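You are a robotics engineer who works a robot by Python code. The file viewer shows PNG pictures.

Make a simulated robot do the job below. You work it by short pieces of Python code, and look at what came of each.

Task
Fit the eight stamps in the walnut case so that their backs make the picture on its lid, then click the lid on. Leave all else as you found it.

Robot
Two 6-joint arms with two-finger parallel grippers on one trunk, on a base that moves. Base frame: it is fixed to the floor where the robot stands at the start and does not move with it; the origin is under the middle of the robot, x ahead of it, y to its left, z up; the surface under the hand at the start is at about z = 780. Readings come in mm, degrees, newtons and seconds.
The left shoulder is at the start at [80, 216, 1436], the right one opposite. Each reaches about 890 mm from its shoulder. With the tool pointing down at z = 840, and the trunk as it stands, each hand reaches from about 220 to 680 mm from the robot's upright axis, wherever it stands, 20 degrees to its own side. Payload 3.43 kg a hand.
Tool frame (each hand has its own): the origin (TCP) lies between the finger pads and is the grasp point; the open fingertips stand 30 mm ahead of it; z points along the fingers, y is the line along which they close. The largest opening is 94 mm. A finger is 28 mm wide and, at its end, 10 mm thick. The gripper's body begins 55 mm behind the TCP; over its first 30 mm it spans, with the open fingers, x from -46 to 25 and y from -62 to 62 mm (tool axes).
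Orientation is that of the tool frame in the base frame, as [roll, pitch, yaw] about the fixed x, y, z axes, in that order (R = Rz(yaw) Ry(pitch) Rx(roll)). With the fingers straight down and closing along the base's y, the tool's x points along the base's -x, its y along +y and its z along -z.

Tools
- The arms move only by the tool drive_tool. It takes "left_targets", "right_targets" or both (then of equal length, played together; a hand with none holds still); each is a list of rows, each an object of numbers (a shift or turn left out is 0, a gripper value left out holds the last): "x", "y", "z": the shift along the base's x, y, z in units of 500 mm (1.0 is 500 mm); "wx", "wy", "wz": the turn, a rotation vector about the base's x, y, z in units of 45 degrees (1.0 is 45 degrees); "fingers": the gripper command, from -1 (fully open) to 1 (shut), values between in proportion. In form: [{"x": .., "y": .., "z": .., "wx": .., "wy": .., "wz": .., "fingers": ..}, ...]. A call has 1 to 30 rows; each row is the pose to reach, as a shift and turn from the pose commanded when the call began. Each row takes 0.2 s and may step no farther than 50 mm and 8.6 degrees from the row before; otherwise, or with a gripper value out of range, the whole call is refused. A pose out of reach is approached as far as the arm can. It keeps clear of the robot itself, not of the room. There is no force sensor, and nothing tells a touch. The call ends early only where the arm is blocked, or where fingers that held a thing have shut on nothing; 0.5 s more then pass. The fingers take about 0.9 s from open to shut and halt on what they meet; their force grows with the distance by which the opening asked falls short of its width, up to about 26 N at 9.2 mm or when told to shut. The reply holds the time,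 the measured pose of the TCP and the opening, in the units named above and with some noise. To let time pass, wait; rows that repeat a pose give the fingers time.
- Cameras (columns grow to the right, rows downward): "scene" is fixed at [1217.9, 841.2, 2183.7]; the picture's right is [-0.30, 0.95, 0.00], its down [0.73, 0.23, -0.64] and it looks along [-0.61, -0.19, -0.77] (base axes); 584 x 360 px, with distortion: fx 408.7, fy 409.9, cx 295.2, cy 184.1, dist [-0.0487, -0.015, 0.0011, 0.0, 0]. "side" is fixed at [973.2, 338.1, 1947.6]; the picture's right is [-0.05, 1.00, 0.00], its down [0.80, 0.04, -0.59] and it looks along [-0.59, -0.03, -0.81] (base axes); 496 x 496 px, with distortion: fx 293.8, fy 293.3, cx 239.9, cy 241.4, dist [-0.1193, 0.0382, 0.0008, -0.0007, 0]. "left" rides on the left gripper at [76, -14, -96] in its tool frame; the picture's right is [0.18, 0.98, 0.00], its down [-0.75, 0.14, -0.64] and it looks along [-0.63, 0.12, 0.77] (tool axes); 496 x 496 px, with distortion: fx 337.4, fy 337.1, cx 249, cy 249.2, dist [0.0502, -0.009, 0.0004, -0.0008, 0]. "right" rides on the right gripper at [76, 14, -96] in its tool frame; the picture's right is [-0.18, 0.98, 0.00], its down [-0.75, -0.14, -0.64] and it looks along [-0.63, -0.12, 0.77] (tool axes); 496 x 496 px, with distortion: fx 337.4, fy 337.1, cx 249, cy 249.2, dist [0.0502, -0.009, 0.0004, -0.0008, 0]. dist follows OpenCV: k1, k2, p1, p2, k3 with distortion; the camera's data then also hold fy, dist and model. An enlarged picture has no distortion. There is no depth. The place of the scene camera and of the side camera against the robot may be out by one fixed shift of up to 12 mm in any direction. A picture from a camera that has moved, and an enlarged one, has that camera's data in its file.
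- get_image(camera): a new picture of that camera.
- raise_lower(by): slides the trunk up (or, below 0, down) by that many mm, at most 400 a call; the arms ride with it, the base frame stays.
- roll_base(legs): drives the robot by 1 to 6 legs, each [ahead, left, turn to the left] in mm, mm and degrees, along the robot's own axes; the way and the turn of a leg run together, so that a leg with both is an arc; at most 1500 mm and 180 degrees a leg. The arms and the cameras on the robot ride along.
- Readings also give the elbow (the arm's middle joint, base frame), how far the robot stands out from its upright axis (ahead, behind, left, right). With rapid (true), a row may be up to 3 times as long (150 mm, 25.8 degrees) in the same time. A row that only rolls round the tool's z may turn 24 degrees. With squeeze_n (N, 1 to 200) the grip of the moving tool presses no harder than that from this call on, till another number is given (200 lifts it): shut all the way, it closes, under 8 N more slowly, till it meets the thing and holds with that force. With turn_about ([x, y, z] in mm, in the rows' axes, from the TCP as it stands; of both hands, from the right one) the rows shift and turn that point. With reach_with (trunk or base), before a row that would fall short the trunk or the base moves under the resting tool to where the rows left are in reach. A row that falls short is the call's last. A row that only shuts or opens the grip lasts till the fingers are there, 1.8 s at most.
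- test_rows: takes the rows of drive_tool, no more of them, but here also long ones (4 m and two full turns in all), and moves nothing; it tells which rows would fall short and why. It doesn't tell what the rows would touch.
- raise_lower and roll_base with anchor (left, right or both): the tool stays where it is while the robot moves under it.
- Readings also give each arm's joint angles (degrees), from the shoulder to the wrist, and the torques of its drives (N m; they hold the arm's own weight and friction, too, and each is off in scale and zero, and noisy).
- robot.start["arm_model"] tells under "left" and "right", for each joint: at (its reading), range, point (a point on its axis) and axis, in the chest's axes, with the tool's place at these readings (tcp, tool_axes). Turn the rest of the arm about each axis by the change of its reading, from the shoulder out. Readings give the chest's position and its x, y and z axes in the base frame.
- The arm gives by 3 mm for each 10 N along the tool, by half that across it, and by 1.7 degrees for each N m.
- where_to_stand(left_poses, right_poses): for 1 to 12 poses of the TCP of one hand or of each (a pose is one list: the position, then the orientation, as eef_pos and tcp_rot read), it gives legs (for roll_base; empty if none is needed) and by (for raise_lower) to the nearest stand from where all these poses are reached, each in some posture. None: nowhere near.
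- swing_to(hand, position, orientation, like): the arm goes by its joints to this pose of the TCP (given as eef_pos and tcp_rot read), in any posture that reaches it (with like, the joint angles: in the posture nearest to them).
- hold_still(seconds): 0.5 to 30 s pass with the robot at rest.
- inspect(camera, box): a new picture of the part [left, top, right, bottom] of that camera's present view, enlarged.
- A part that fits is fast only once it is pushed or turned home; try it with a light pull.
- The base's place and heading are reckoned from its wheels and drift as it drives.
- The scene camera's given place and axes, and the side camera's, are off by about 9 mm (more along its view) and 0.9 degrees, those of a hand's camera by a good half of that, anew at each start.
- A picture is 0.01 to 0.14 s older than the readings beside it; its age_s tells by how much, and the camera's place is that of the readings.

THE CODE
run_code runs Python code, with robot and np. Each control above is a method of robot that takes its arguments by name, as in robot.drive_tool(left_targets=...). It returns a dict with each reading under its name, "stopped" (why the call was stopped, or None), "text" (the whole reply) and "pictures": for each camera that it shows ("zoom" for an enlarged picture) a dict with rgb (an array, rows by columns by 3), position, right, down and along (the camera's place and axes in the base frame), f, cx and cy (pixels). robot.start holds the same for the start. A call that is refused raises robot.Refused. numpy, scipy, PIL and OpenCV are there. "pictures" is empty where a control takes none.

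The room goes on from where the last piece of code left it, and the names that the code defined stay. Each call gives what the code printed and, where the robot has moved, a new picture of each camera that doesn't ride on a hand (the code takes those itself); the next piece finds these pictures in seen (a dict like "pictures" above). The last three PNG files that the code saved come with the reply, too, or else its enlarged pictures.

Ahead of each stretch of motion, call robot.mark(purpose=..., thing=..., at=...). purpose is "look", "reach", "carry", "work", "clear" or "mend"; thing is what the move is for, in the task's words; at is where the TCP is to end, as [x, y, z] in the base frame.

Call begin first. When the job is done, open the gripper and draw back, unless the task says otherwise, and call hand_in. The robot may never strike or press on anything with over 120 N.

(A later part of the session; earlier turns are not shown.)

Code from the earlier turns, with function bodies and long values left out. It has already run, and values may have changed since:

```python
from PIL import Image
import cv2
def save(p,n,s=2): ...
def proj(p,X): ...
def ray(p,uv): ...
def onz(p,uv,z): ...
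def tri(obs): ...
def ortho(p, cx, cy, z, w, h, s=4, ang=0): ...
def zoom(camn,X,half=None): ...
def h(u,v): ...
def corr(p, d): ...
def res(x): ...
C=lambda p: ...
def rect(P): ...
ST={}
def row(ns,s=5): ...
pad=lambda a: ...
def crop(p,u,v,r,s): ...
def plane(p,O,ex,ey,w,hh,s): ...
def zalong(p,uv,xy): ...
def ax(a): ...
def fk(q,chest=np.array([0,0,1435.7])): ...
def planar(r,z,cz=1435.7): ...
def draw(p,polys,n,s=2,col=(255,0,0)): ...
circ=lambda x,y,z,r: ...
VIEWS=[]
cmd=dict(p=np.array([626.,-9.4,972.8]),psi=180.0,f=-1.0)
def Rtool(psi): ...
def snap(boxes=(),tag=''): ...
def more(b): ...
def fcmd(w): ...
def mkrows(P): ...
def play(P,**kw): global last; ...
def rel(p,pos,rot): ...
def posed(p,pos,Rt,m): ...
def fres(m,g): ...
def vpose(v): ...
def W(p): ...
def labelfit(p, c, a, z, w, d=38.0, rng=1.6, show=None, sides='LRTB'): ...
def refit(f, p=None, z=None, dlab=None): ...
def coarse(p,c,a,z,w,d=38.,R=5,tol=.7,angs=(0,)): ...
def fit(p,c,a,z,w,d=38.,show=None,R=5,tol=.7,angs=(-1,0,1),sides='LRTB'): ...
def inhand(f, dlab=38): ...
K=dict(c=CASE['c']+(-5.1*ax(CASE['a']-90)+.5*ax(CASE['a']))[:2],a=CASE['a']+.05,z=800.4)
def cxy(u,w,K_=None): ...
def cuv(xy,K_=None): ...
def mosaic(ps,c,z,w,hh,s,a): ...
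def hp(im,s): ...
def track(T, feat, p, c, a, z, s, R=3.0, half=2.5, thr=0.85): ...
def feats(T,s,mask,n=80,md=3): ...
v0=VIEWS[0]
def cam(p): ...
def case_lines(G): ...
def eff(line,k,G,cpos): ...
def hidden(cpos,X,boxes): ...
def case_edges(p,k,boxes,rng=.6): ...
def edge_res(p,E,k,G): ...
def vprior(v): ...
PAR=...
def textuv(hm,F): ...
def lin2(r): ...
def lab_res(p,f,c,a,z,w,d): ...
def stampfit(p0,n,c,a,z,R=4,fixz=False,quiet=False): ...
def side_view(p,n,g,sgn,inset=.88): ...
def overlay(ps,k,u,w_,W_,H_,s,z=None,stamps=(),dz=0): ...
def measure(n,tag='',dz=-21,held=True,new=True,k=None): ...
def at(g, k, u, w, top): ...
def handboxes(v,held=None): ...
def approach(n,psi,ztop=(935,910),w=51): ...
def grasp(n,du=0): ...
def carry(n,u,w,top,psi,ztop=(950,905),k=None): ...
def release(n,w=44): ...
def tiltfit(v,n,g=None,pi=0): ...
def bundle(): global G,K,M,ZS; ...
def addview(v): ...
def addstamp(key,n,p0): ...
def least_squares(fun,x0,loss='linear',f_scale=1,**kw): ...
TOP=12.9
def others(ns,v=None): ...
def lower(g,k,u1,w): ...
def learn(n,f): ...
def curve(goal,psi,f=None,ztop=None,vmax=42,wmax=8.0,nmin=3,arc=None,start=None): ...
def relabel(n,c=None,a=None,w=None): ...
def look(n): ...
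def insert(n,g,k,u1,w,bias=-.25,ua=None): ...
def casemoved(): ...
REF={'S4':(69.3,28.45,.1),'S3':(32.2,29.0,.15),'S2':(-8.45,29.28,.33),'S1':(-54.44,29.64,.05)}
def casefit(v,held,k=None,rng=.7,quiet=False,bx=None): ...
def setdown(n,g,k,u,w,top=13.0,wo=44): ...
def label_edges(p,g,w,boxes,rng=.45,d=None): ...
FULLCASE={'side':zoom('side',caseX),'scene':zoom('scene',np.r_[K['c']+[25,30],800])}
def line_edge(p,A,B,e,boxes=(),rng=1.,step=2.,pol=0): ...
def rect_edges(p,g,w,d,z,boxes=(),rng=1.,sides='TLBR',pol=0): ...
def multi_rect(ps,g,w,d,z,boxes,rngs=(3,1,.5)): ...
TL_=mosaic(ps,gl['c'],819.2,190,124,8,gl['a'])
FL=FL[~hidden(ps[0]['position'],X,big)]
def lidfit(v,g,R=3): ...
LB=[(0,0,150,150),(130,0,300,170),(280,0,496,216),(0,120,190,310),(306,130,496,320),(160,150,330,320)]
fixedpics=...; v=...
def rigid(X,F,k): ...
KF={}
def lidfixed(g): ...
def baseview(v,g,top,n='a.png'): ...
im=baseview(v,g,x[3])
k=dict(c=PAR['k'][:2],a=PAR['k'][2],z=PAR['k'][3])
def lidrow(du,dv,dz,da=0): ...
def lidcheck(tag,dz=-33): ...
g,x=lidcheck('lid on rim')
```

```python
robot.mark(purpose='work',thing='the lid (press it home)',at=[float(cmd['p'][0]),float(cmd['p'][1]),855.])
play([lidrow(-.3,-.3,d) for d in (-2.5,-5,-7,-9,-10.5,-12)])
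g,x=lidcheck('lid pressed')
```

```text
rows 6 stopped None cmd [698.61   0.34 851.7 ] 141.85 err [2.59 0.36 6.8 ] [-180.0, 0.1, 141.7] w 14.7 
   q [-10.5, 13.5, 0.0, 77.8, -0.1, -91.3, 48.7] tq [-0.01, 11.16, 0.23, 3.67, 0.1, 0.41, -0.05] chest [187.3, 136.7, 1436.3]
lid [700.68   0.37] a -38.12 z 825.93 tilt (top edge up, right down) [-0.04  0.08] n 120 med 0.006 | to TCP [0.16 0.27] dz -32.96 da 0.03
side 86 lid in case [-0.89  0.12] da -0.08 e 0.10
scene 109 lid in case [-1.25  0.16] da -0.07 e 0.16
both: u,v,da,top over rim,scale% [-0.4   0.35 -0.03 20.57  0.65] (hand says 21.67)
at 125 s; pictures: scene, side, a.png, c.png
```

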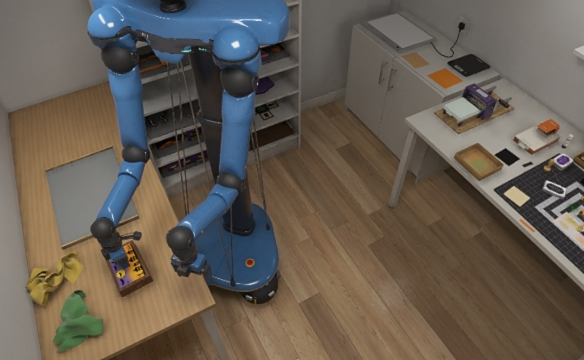

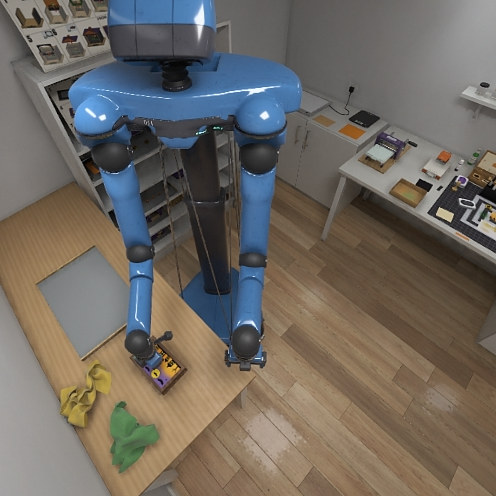

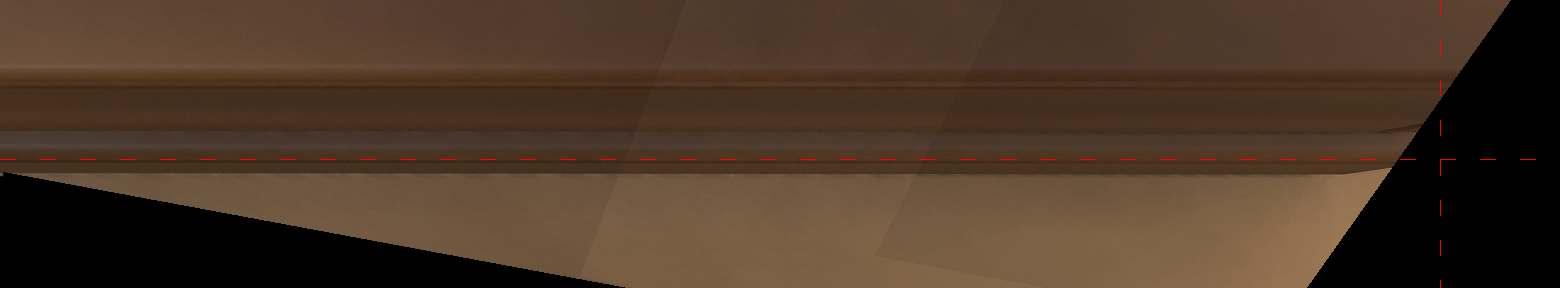

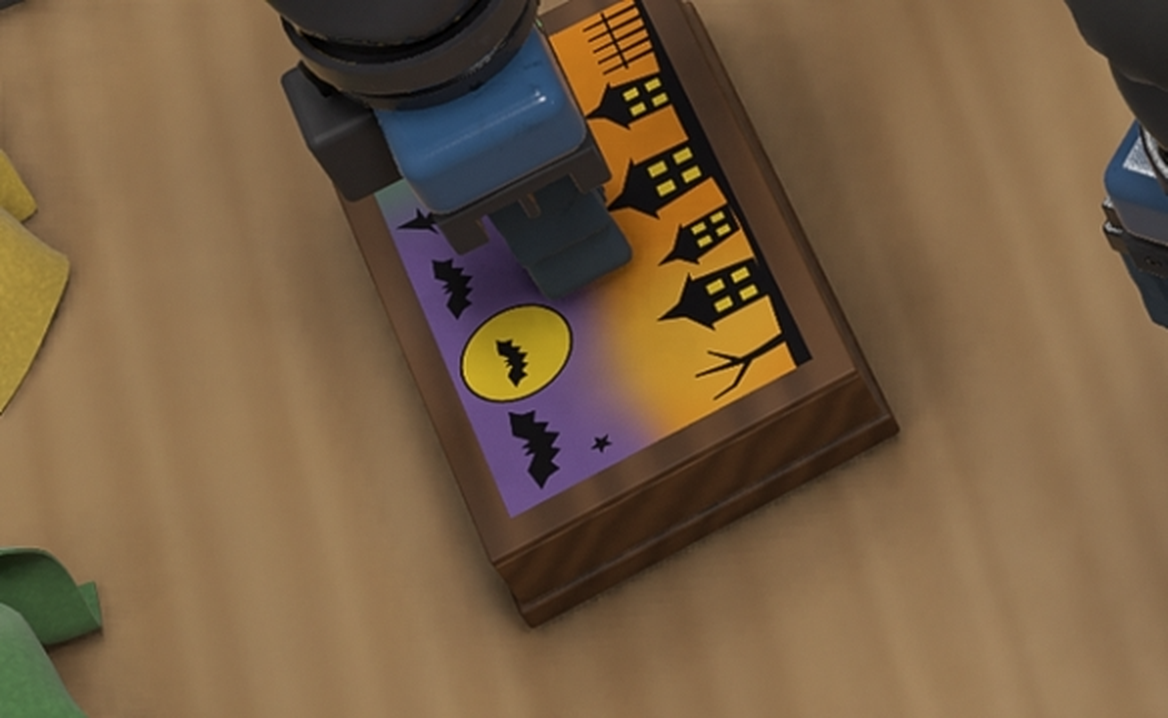

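```python
play([lidrow(0,0,d) for d in (-2,-4)])
g,x=lidcheck('lid pressed 2'); dz=g['z']-VIEWS[-1]['fit'][0][2]; A=VIEWS[-1]['FP']
zs=858.4-(dz+32.97)-(20.57-x[3]); print('seat at cmd z',zs)
robot.mark(purpose='work',thing='the lid (light pull to check the click)',at=[float(cmd['p'][0]),float(cmd['p'][1]),float(zs+5)])
d0=zs-cmd['p'][2]
play([lidrow(0,0,d) for d in (d0/2,d0,d0+2,d0+3.7,d0+5)])
g,x=lidcheck('lid pulled',dz); B=VIEWS[-1]['FP']
def endview(p): return plane(C(p),np.r_[cxy(-94,0,KF[p['cam']]),800],ax(K['a']+180),[0,0,1],150,70,6)
Image.fromarray(np.vstack([endview(A['scene']),endview(B['scene'])])).save('b.png')
```

```text
rows 2 stopped None cmd [698.61   0.34 847.7 ] 141.85 err [2.09 0.26 6.4 ] [-179.9, 0.1, 141.7] w 14.8 
   q [-10.5, 13.6, 0.0, 77.1, -0.1, -90.7, 48.7] tq [-0.62, 13.52, 0.25, 3.63, 0.18, 0.79, -0.05] chest [186.8, 136.7, 1436.2]
lid [700.31   0.35] a -38.20 z 823.64 tilt (top edge up, right down) [-0.05  0.07] n 119 med 0.007 | to TCP [0.18 0.11] dz -30.58 da -0.05
side 86 lid in case [-0.04 -0.04] da -0.09 e 0.11
scene 109 lid in case [0.07 0.13] da -0.08 e 0.17
both: u,v,da,top over rim,scale% [-0.06  0.24 -0.03 19.66  0.63] (hand says 19.39)
seat at cmd z 855.0931881289941
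rows 5 stopped None cmd [698.61   0.34 860.09] 141.85 err [ 2.79  0.96 -1.79] [-179.8, -0.1, 141.8] w 14.7 
   q [-10.5, 13.2, 0.0, 78.4, 0.0, -91.8, 48.7] tq [0.08, 21.49, 0.26, 9.58, -0.05, 0.11, -0.02] chest [192.1, 136.8, 1436.2]
lid [700.06   1.18] a -38.09 z 828.22 tilt (top edge up, right down) [-0.05 -0.  ] n 118 med 0.006 | to TCP [0.22 0.03] dz -30.57 da 0.06
side 88 lid in case [-0.74 -0.23] da -0.08 e 0.11
scene 109 lid in case [-0.96 -0.17] da -0.08 e 0.16
both: u,v,da,top over rim,scale% [-0.39  0.   -0.03 23.27  0.65] (hand says 23.96)
at 127 s; pictures: scene, side, a.png, c.png, b.png
```

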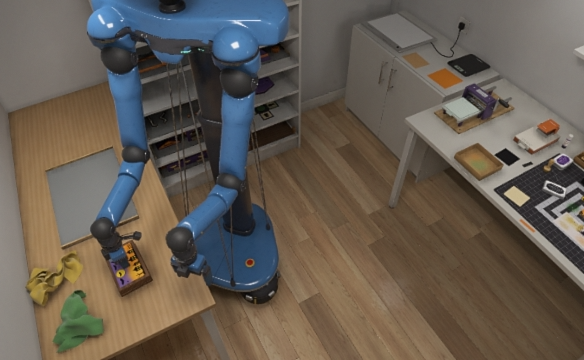

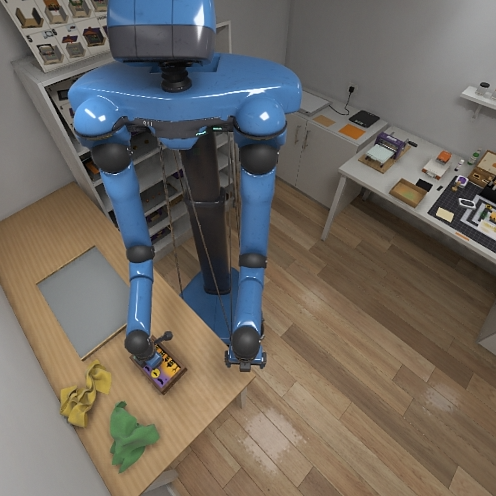

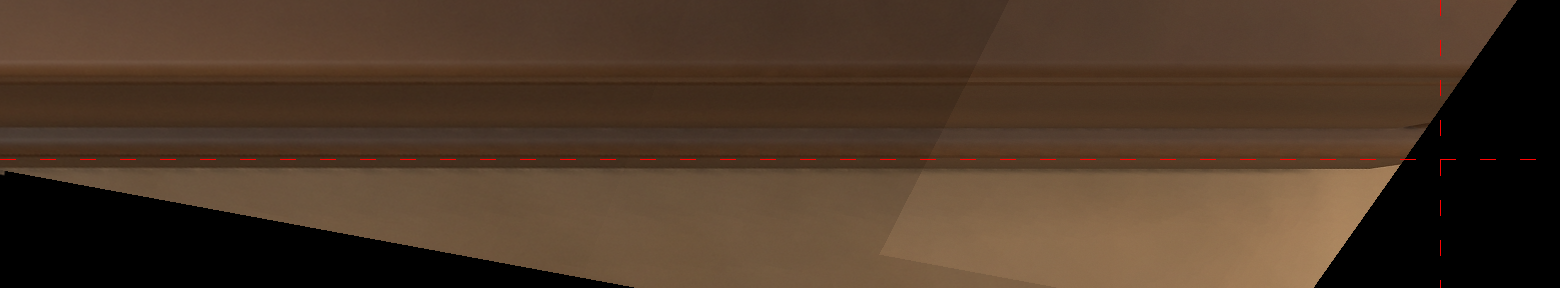

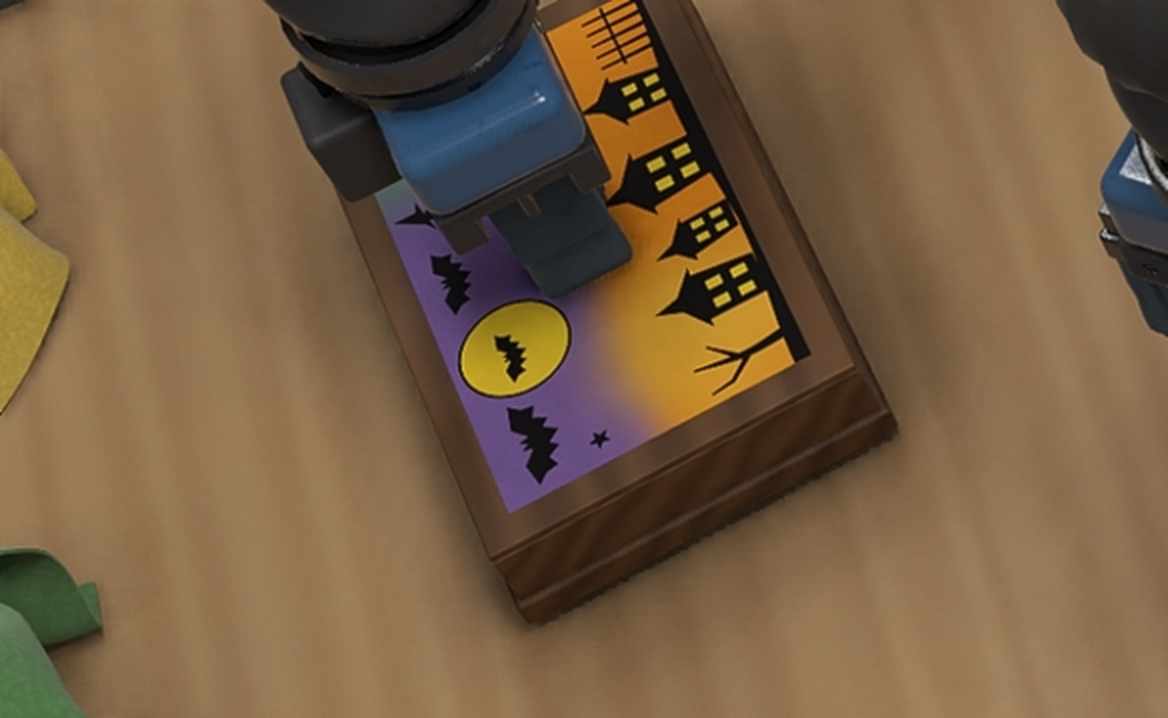

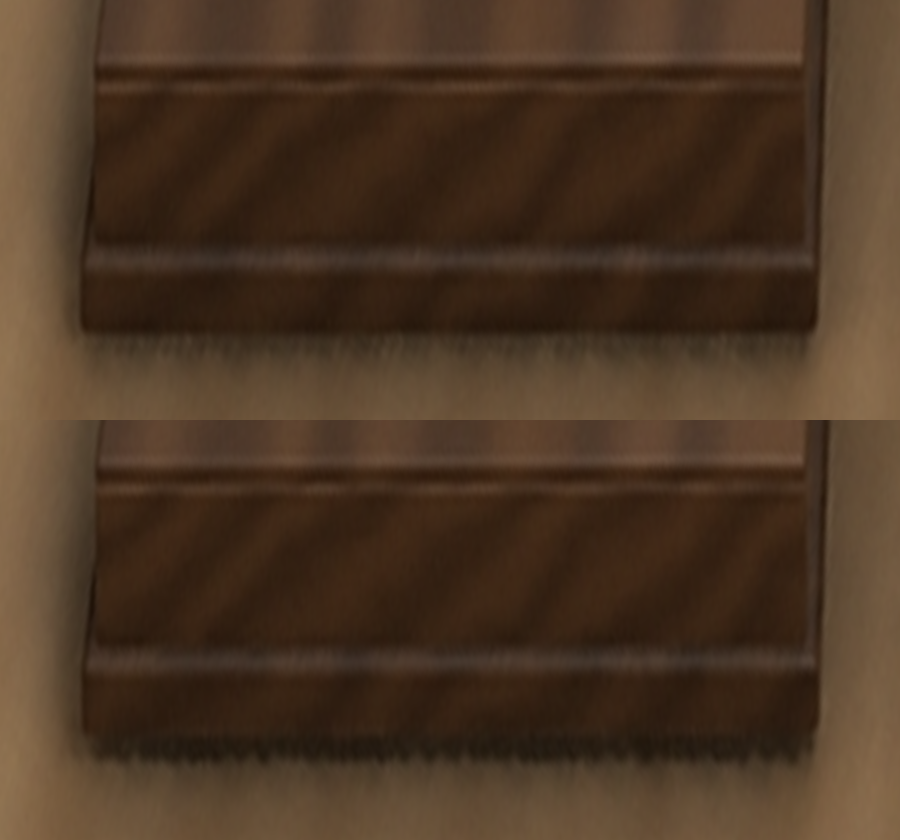

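```python
robot.mark(purpose='carry',thing='the closed walnut case',at=[float(cmd['p'][0]),float(cmd['p'][1]),855.])
play([lidrow(0,0,d) for d in (-2,-3.8,-5.2)])
robot.mark(purpose='clear',thing='the lid',at=[610.,-15.,960.])
q=np.r_[cmd['p'],cmd['psi'],fcmd(40)]
P=[q]+list(curve([610,-15,960],cmd['psi'],-1.0,ztop=(925,955),start=dict(cmd,f=fcmd(40)),vmax=35))
t=robot.test_rows(right_targets=mkrows(P))['text']; print(t)
if 'every row' in t:
    play(P)
    x,FP=lidfixed(dict(c=K['c'],a=K['a'],z=K['z']+19.7)); v=snap([],'end'); save(v['full'],'a.png'); save(FP['scene'],'b.png'); save(FP['side'],'c.png')
```

```text
rows 3 stopped None cmd [698.61   0.34 854.89] 141.85 err [ 2.29 -0.74  0.61] [-179.9, -0.1, 141.8] w 14.7 
   q [-10.5, 13.4, 0.0, 77.6, 0.0, -91.1, 48.7] tq [0.81, 19.46, 0.15, 8.96, -0.15, -0.03, -0.05] chest [191.8, 136.7, 1436.3]
every row is in reach
rows 8 stopped None cmd [610. -15. 960.] 141.85 err [1.9 0.3 1. ] [-179.9, 0.1, 141.9] w 93.7 
   q [-10.7, 0.6, 0.0, 112.7, -0.1, -113.4, 48.8] tq [0.1, 13.74, 0.38, 7.52, -0.03, 0.05, 0.0] chest [190.4, 137.3, 1435.7]
side 109 lid in case [-0.2   0.28] da -0.08 e 0.12
scene 110 lid in case [-0.29  0.4 ] da -0.10 e 0.17
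both: u,v,da,top over rim,scale% [-0.19  0.52 -0.06 19.64  0.63] (hand says 19.70)
at 130 s; pictures: scene, side, a.png, b.png, c.png
```

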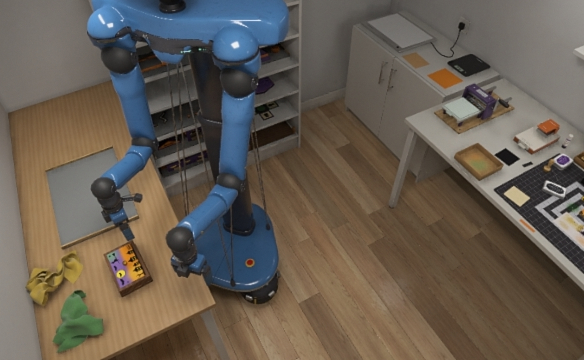

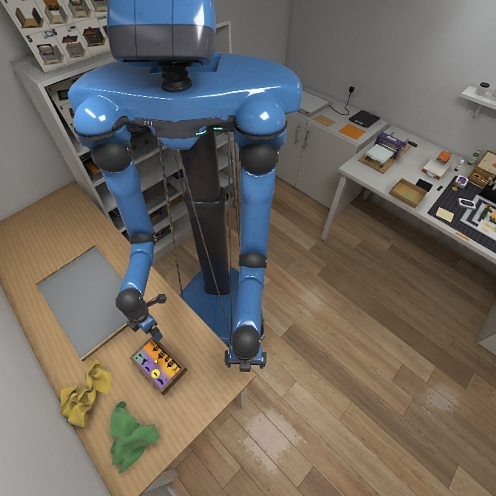

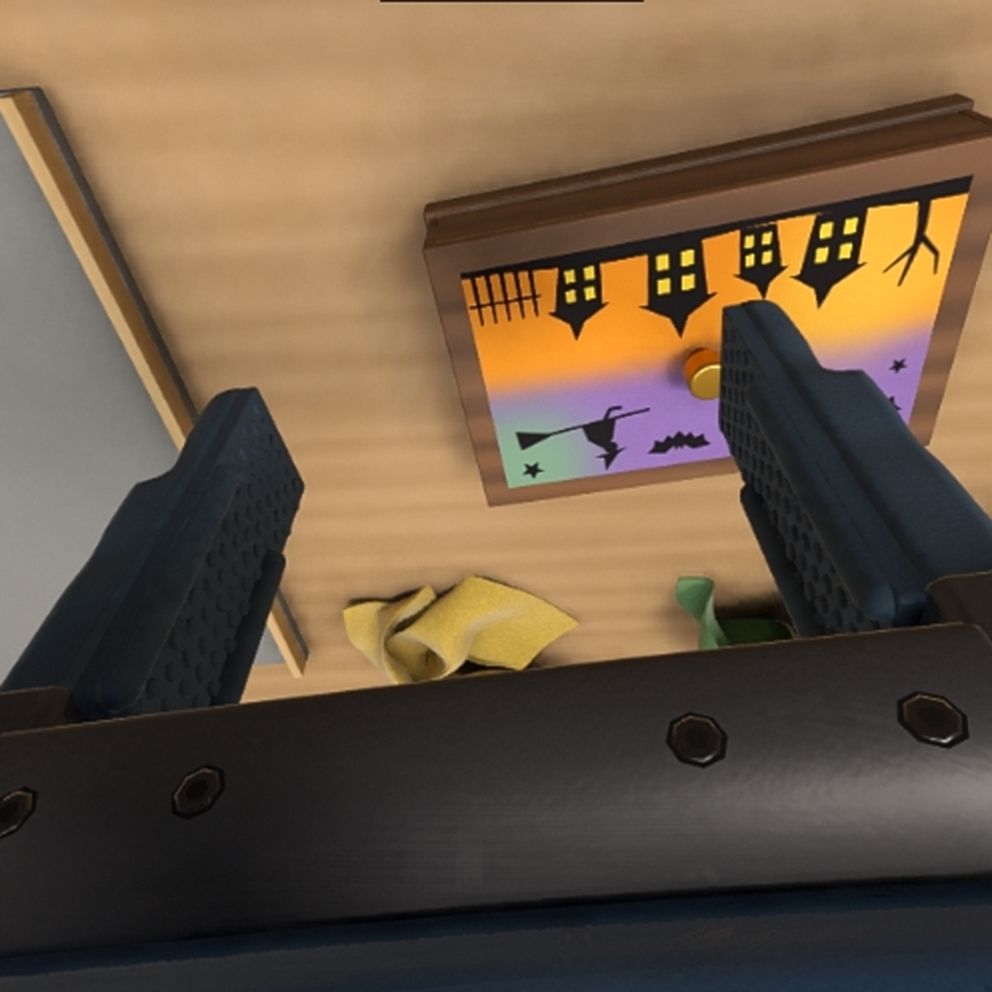

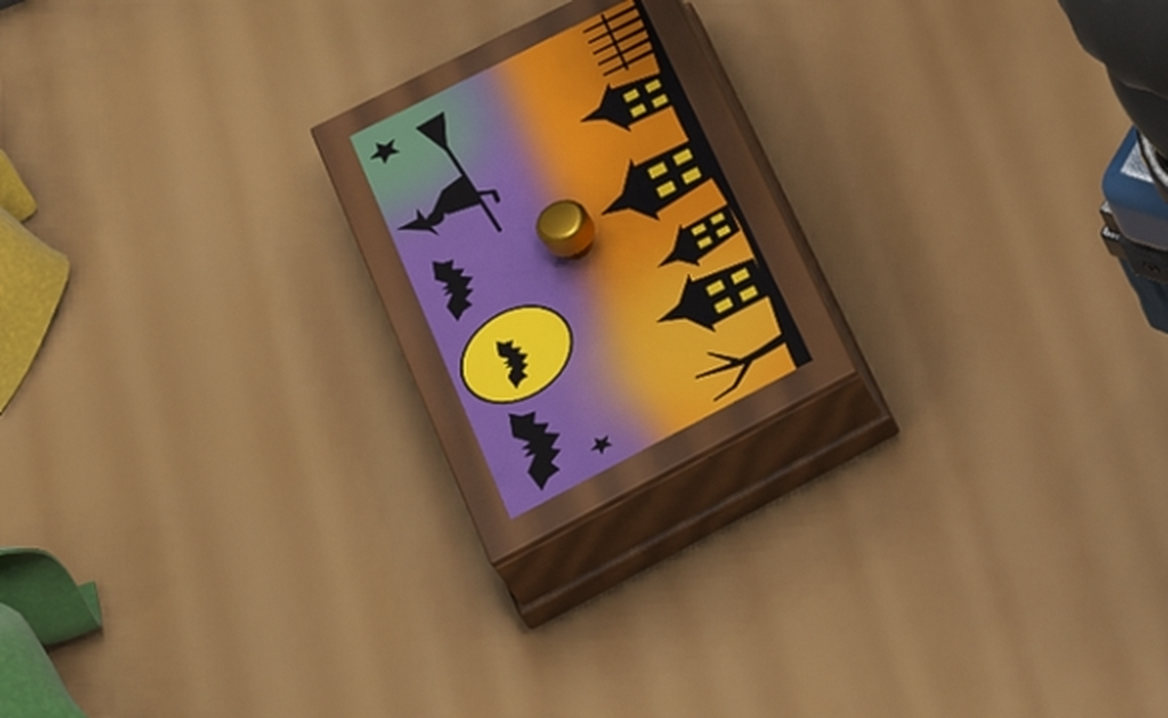

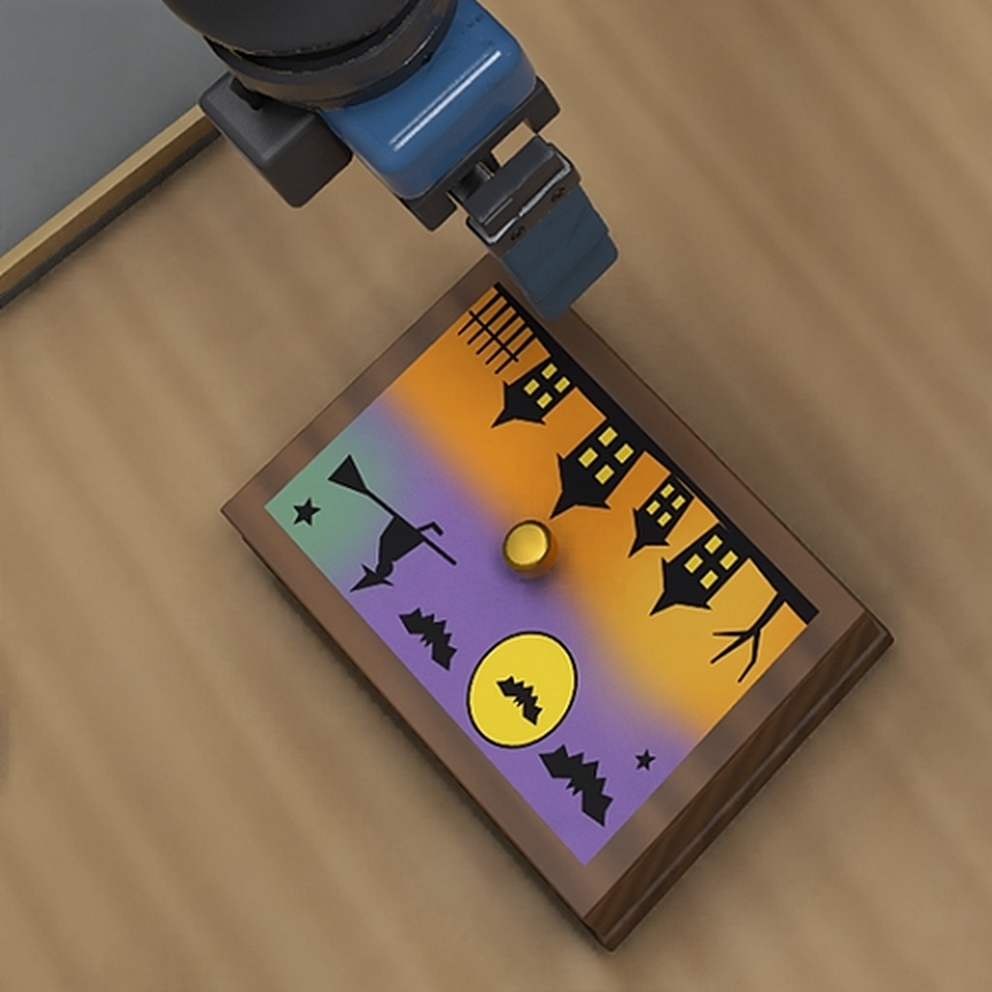

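Request:
hand_in()

```text
Handed in.
```

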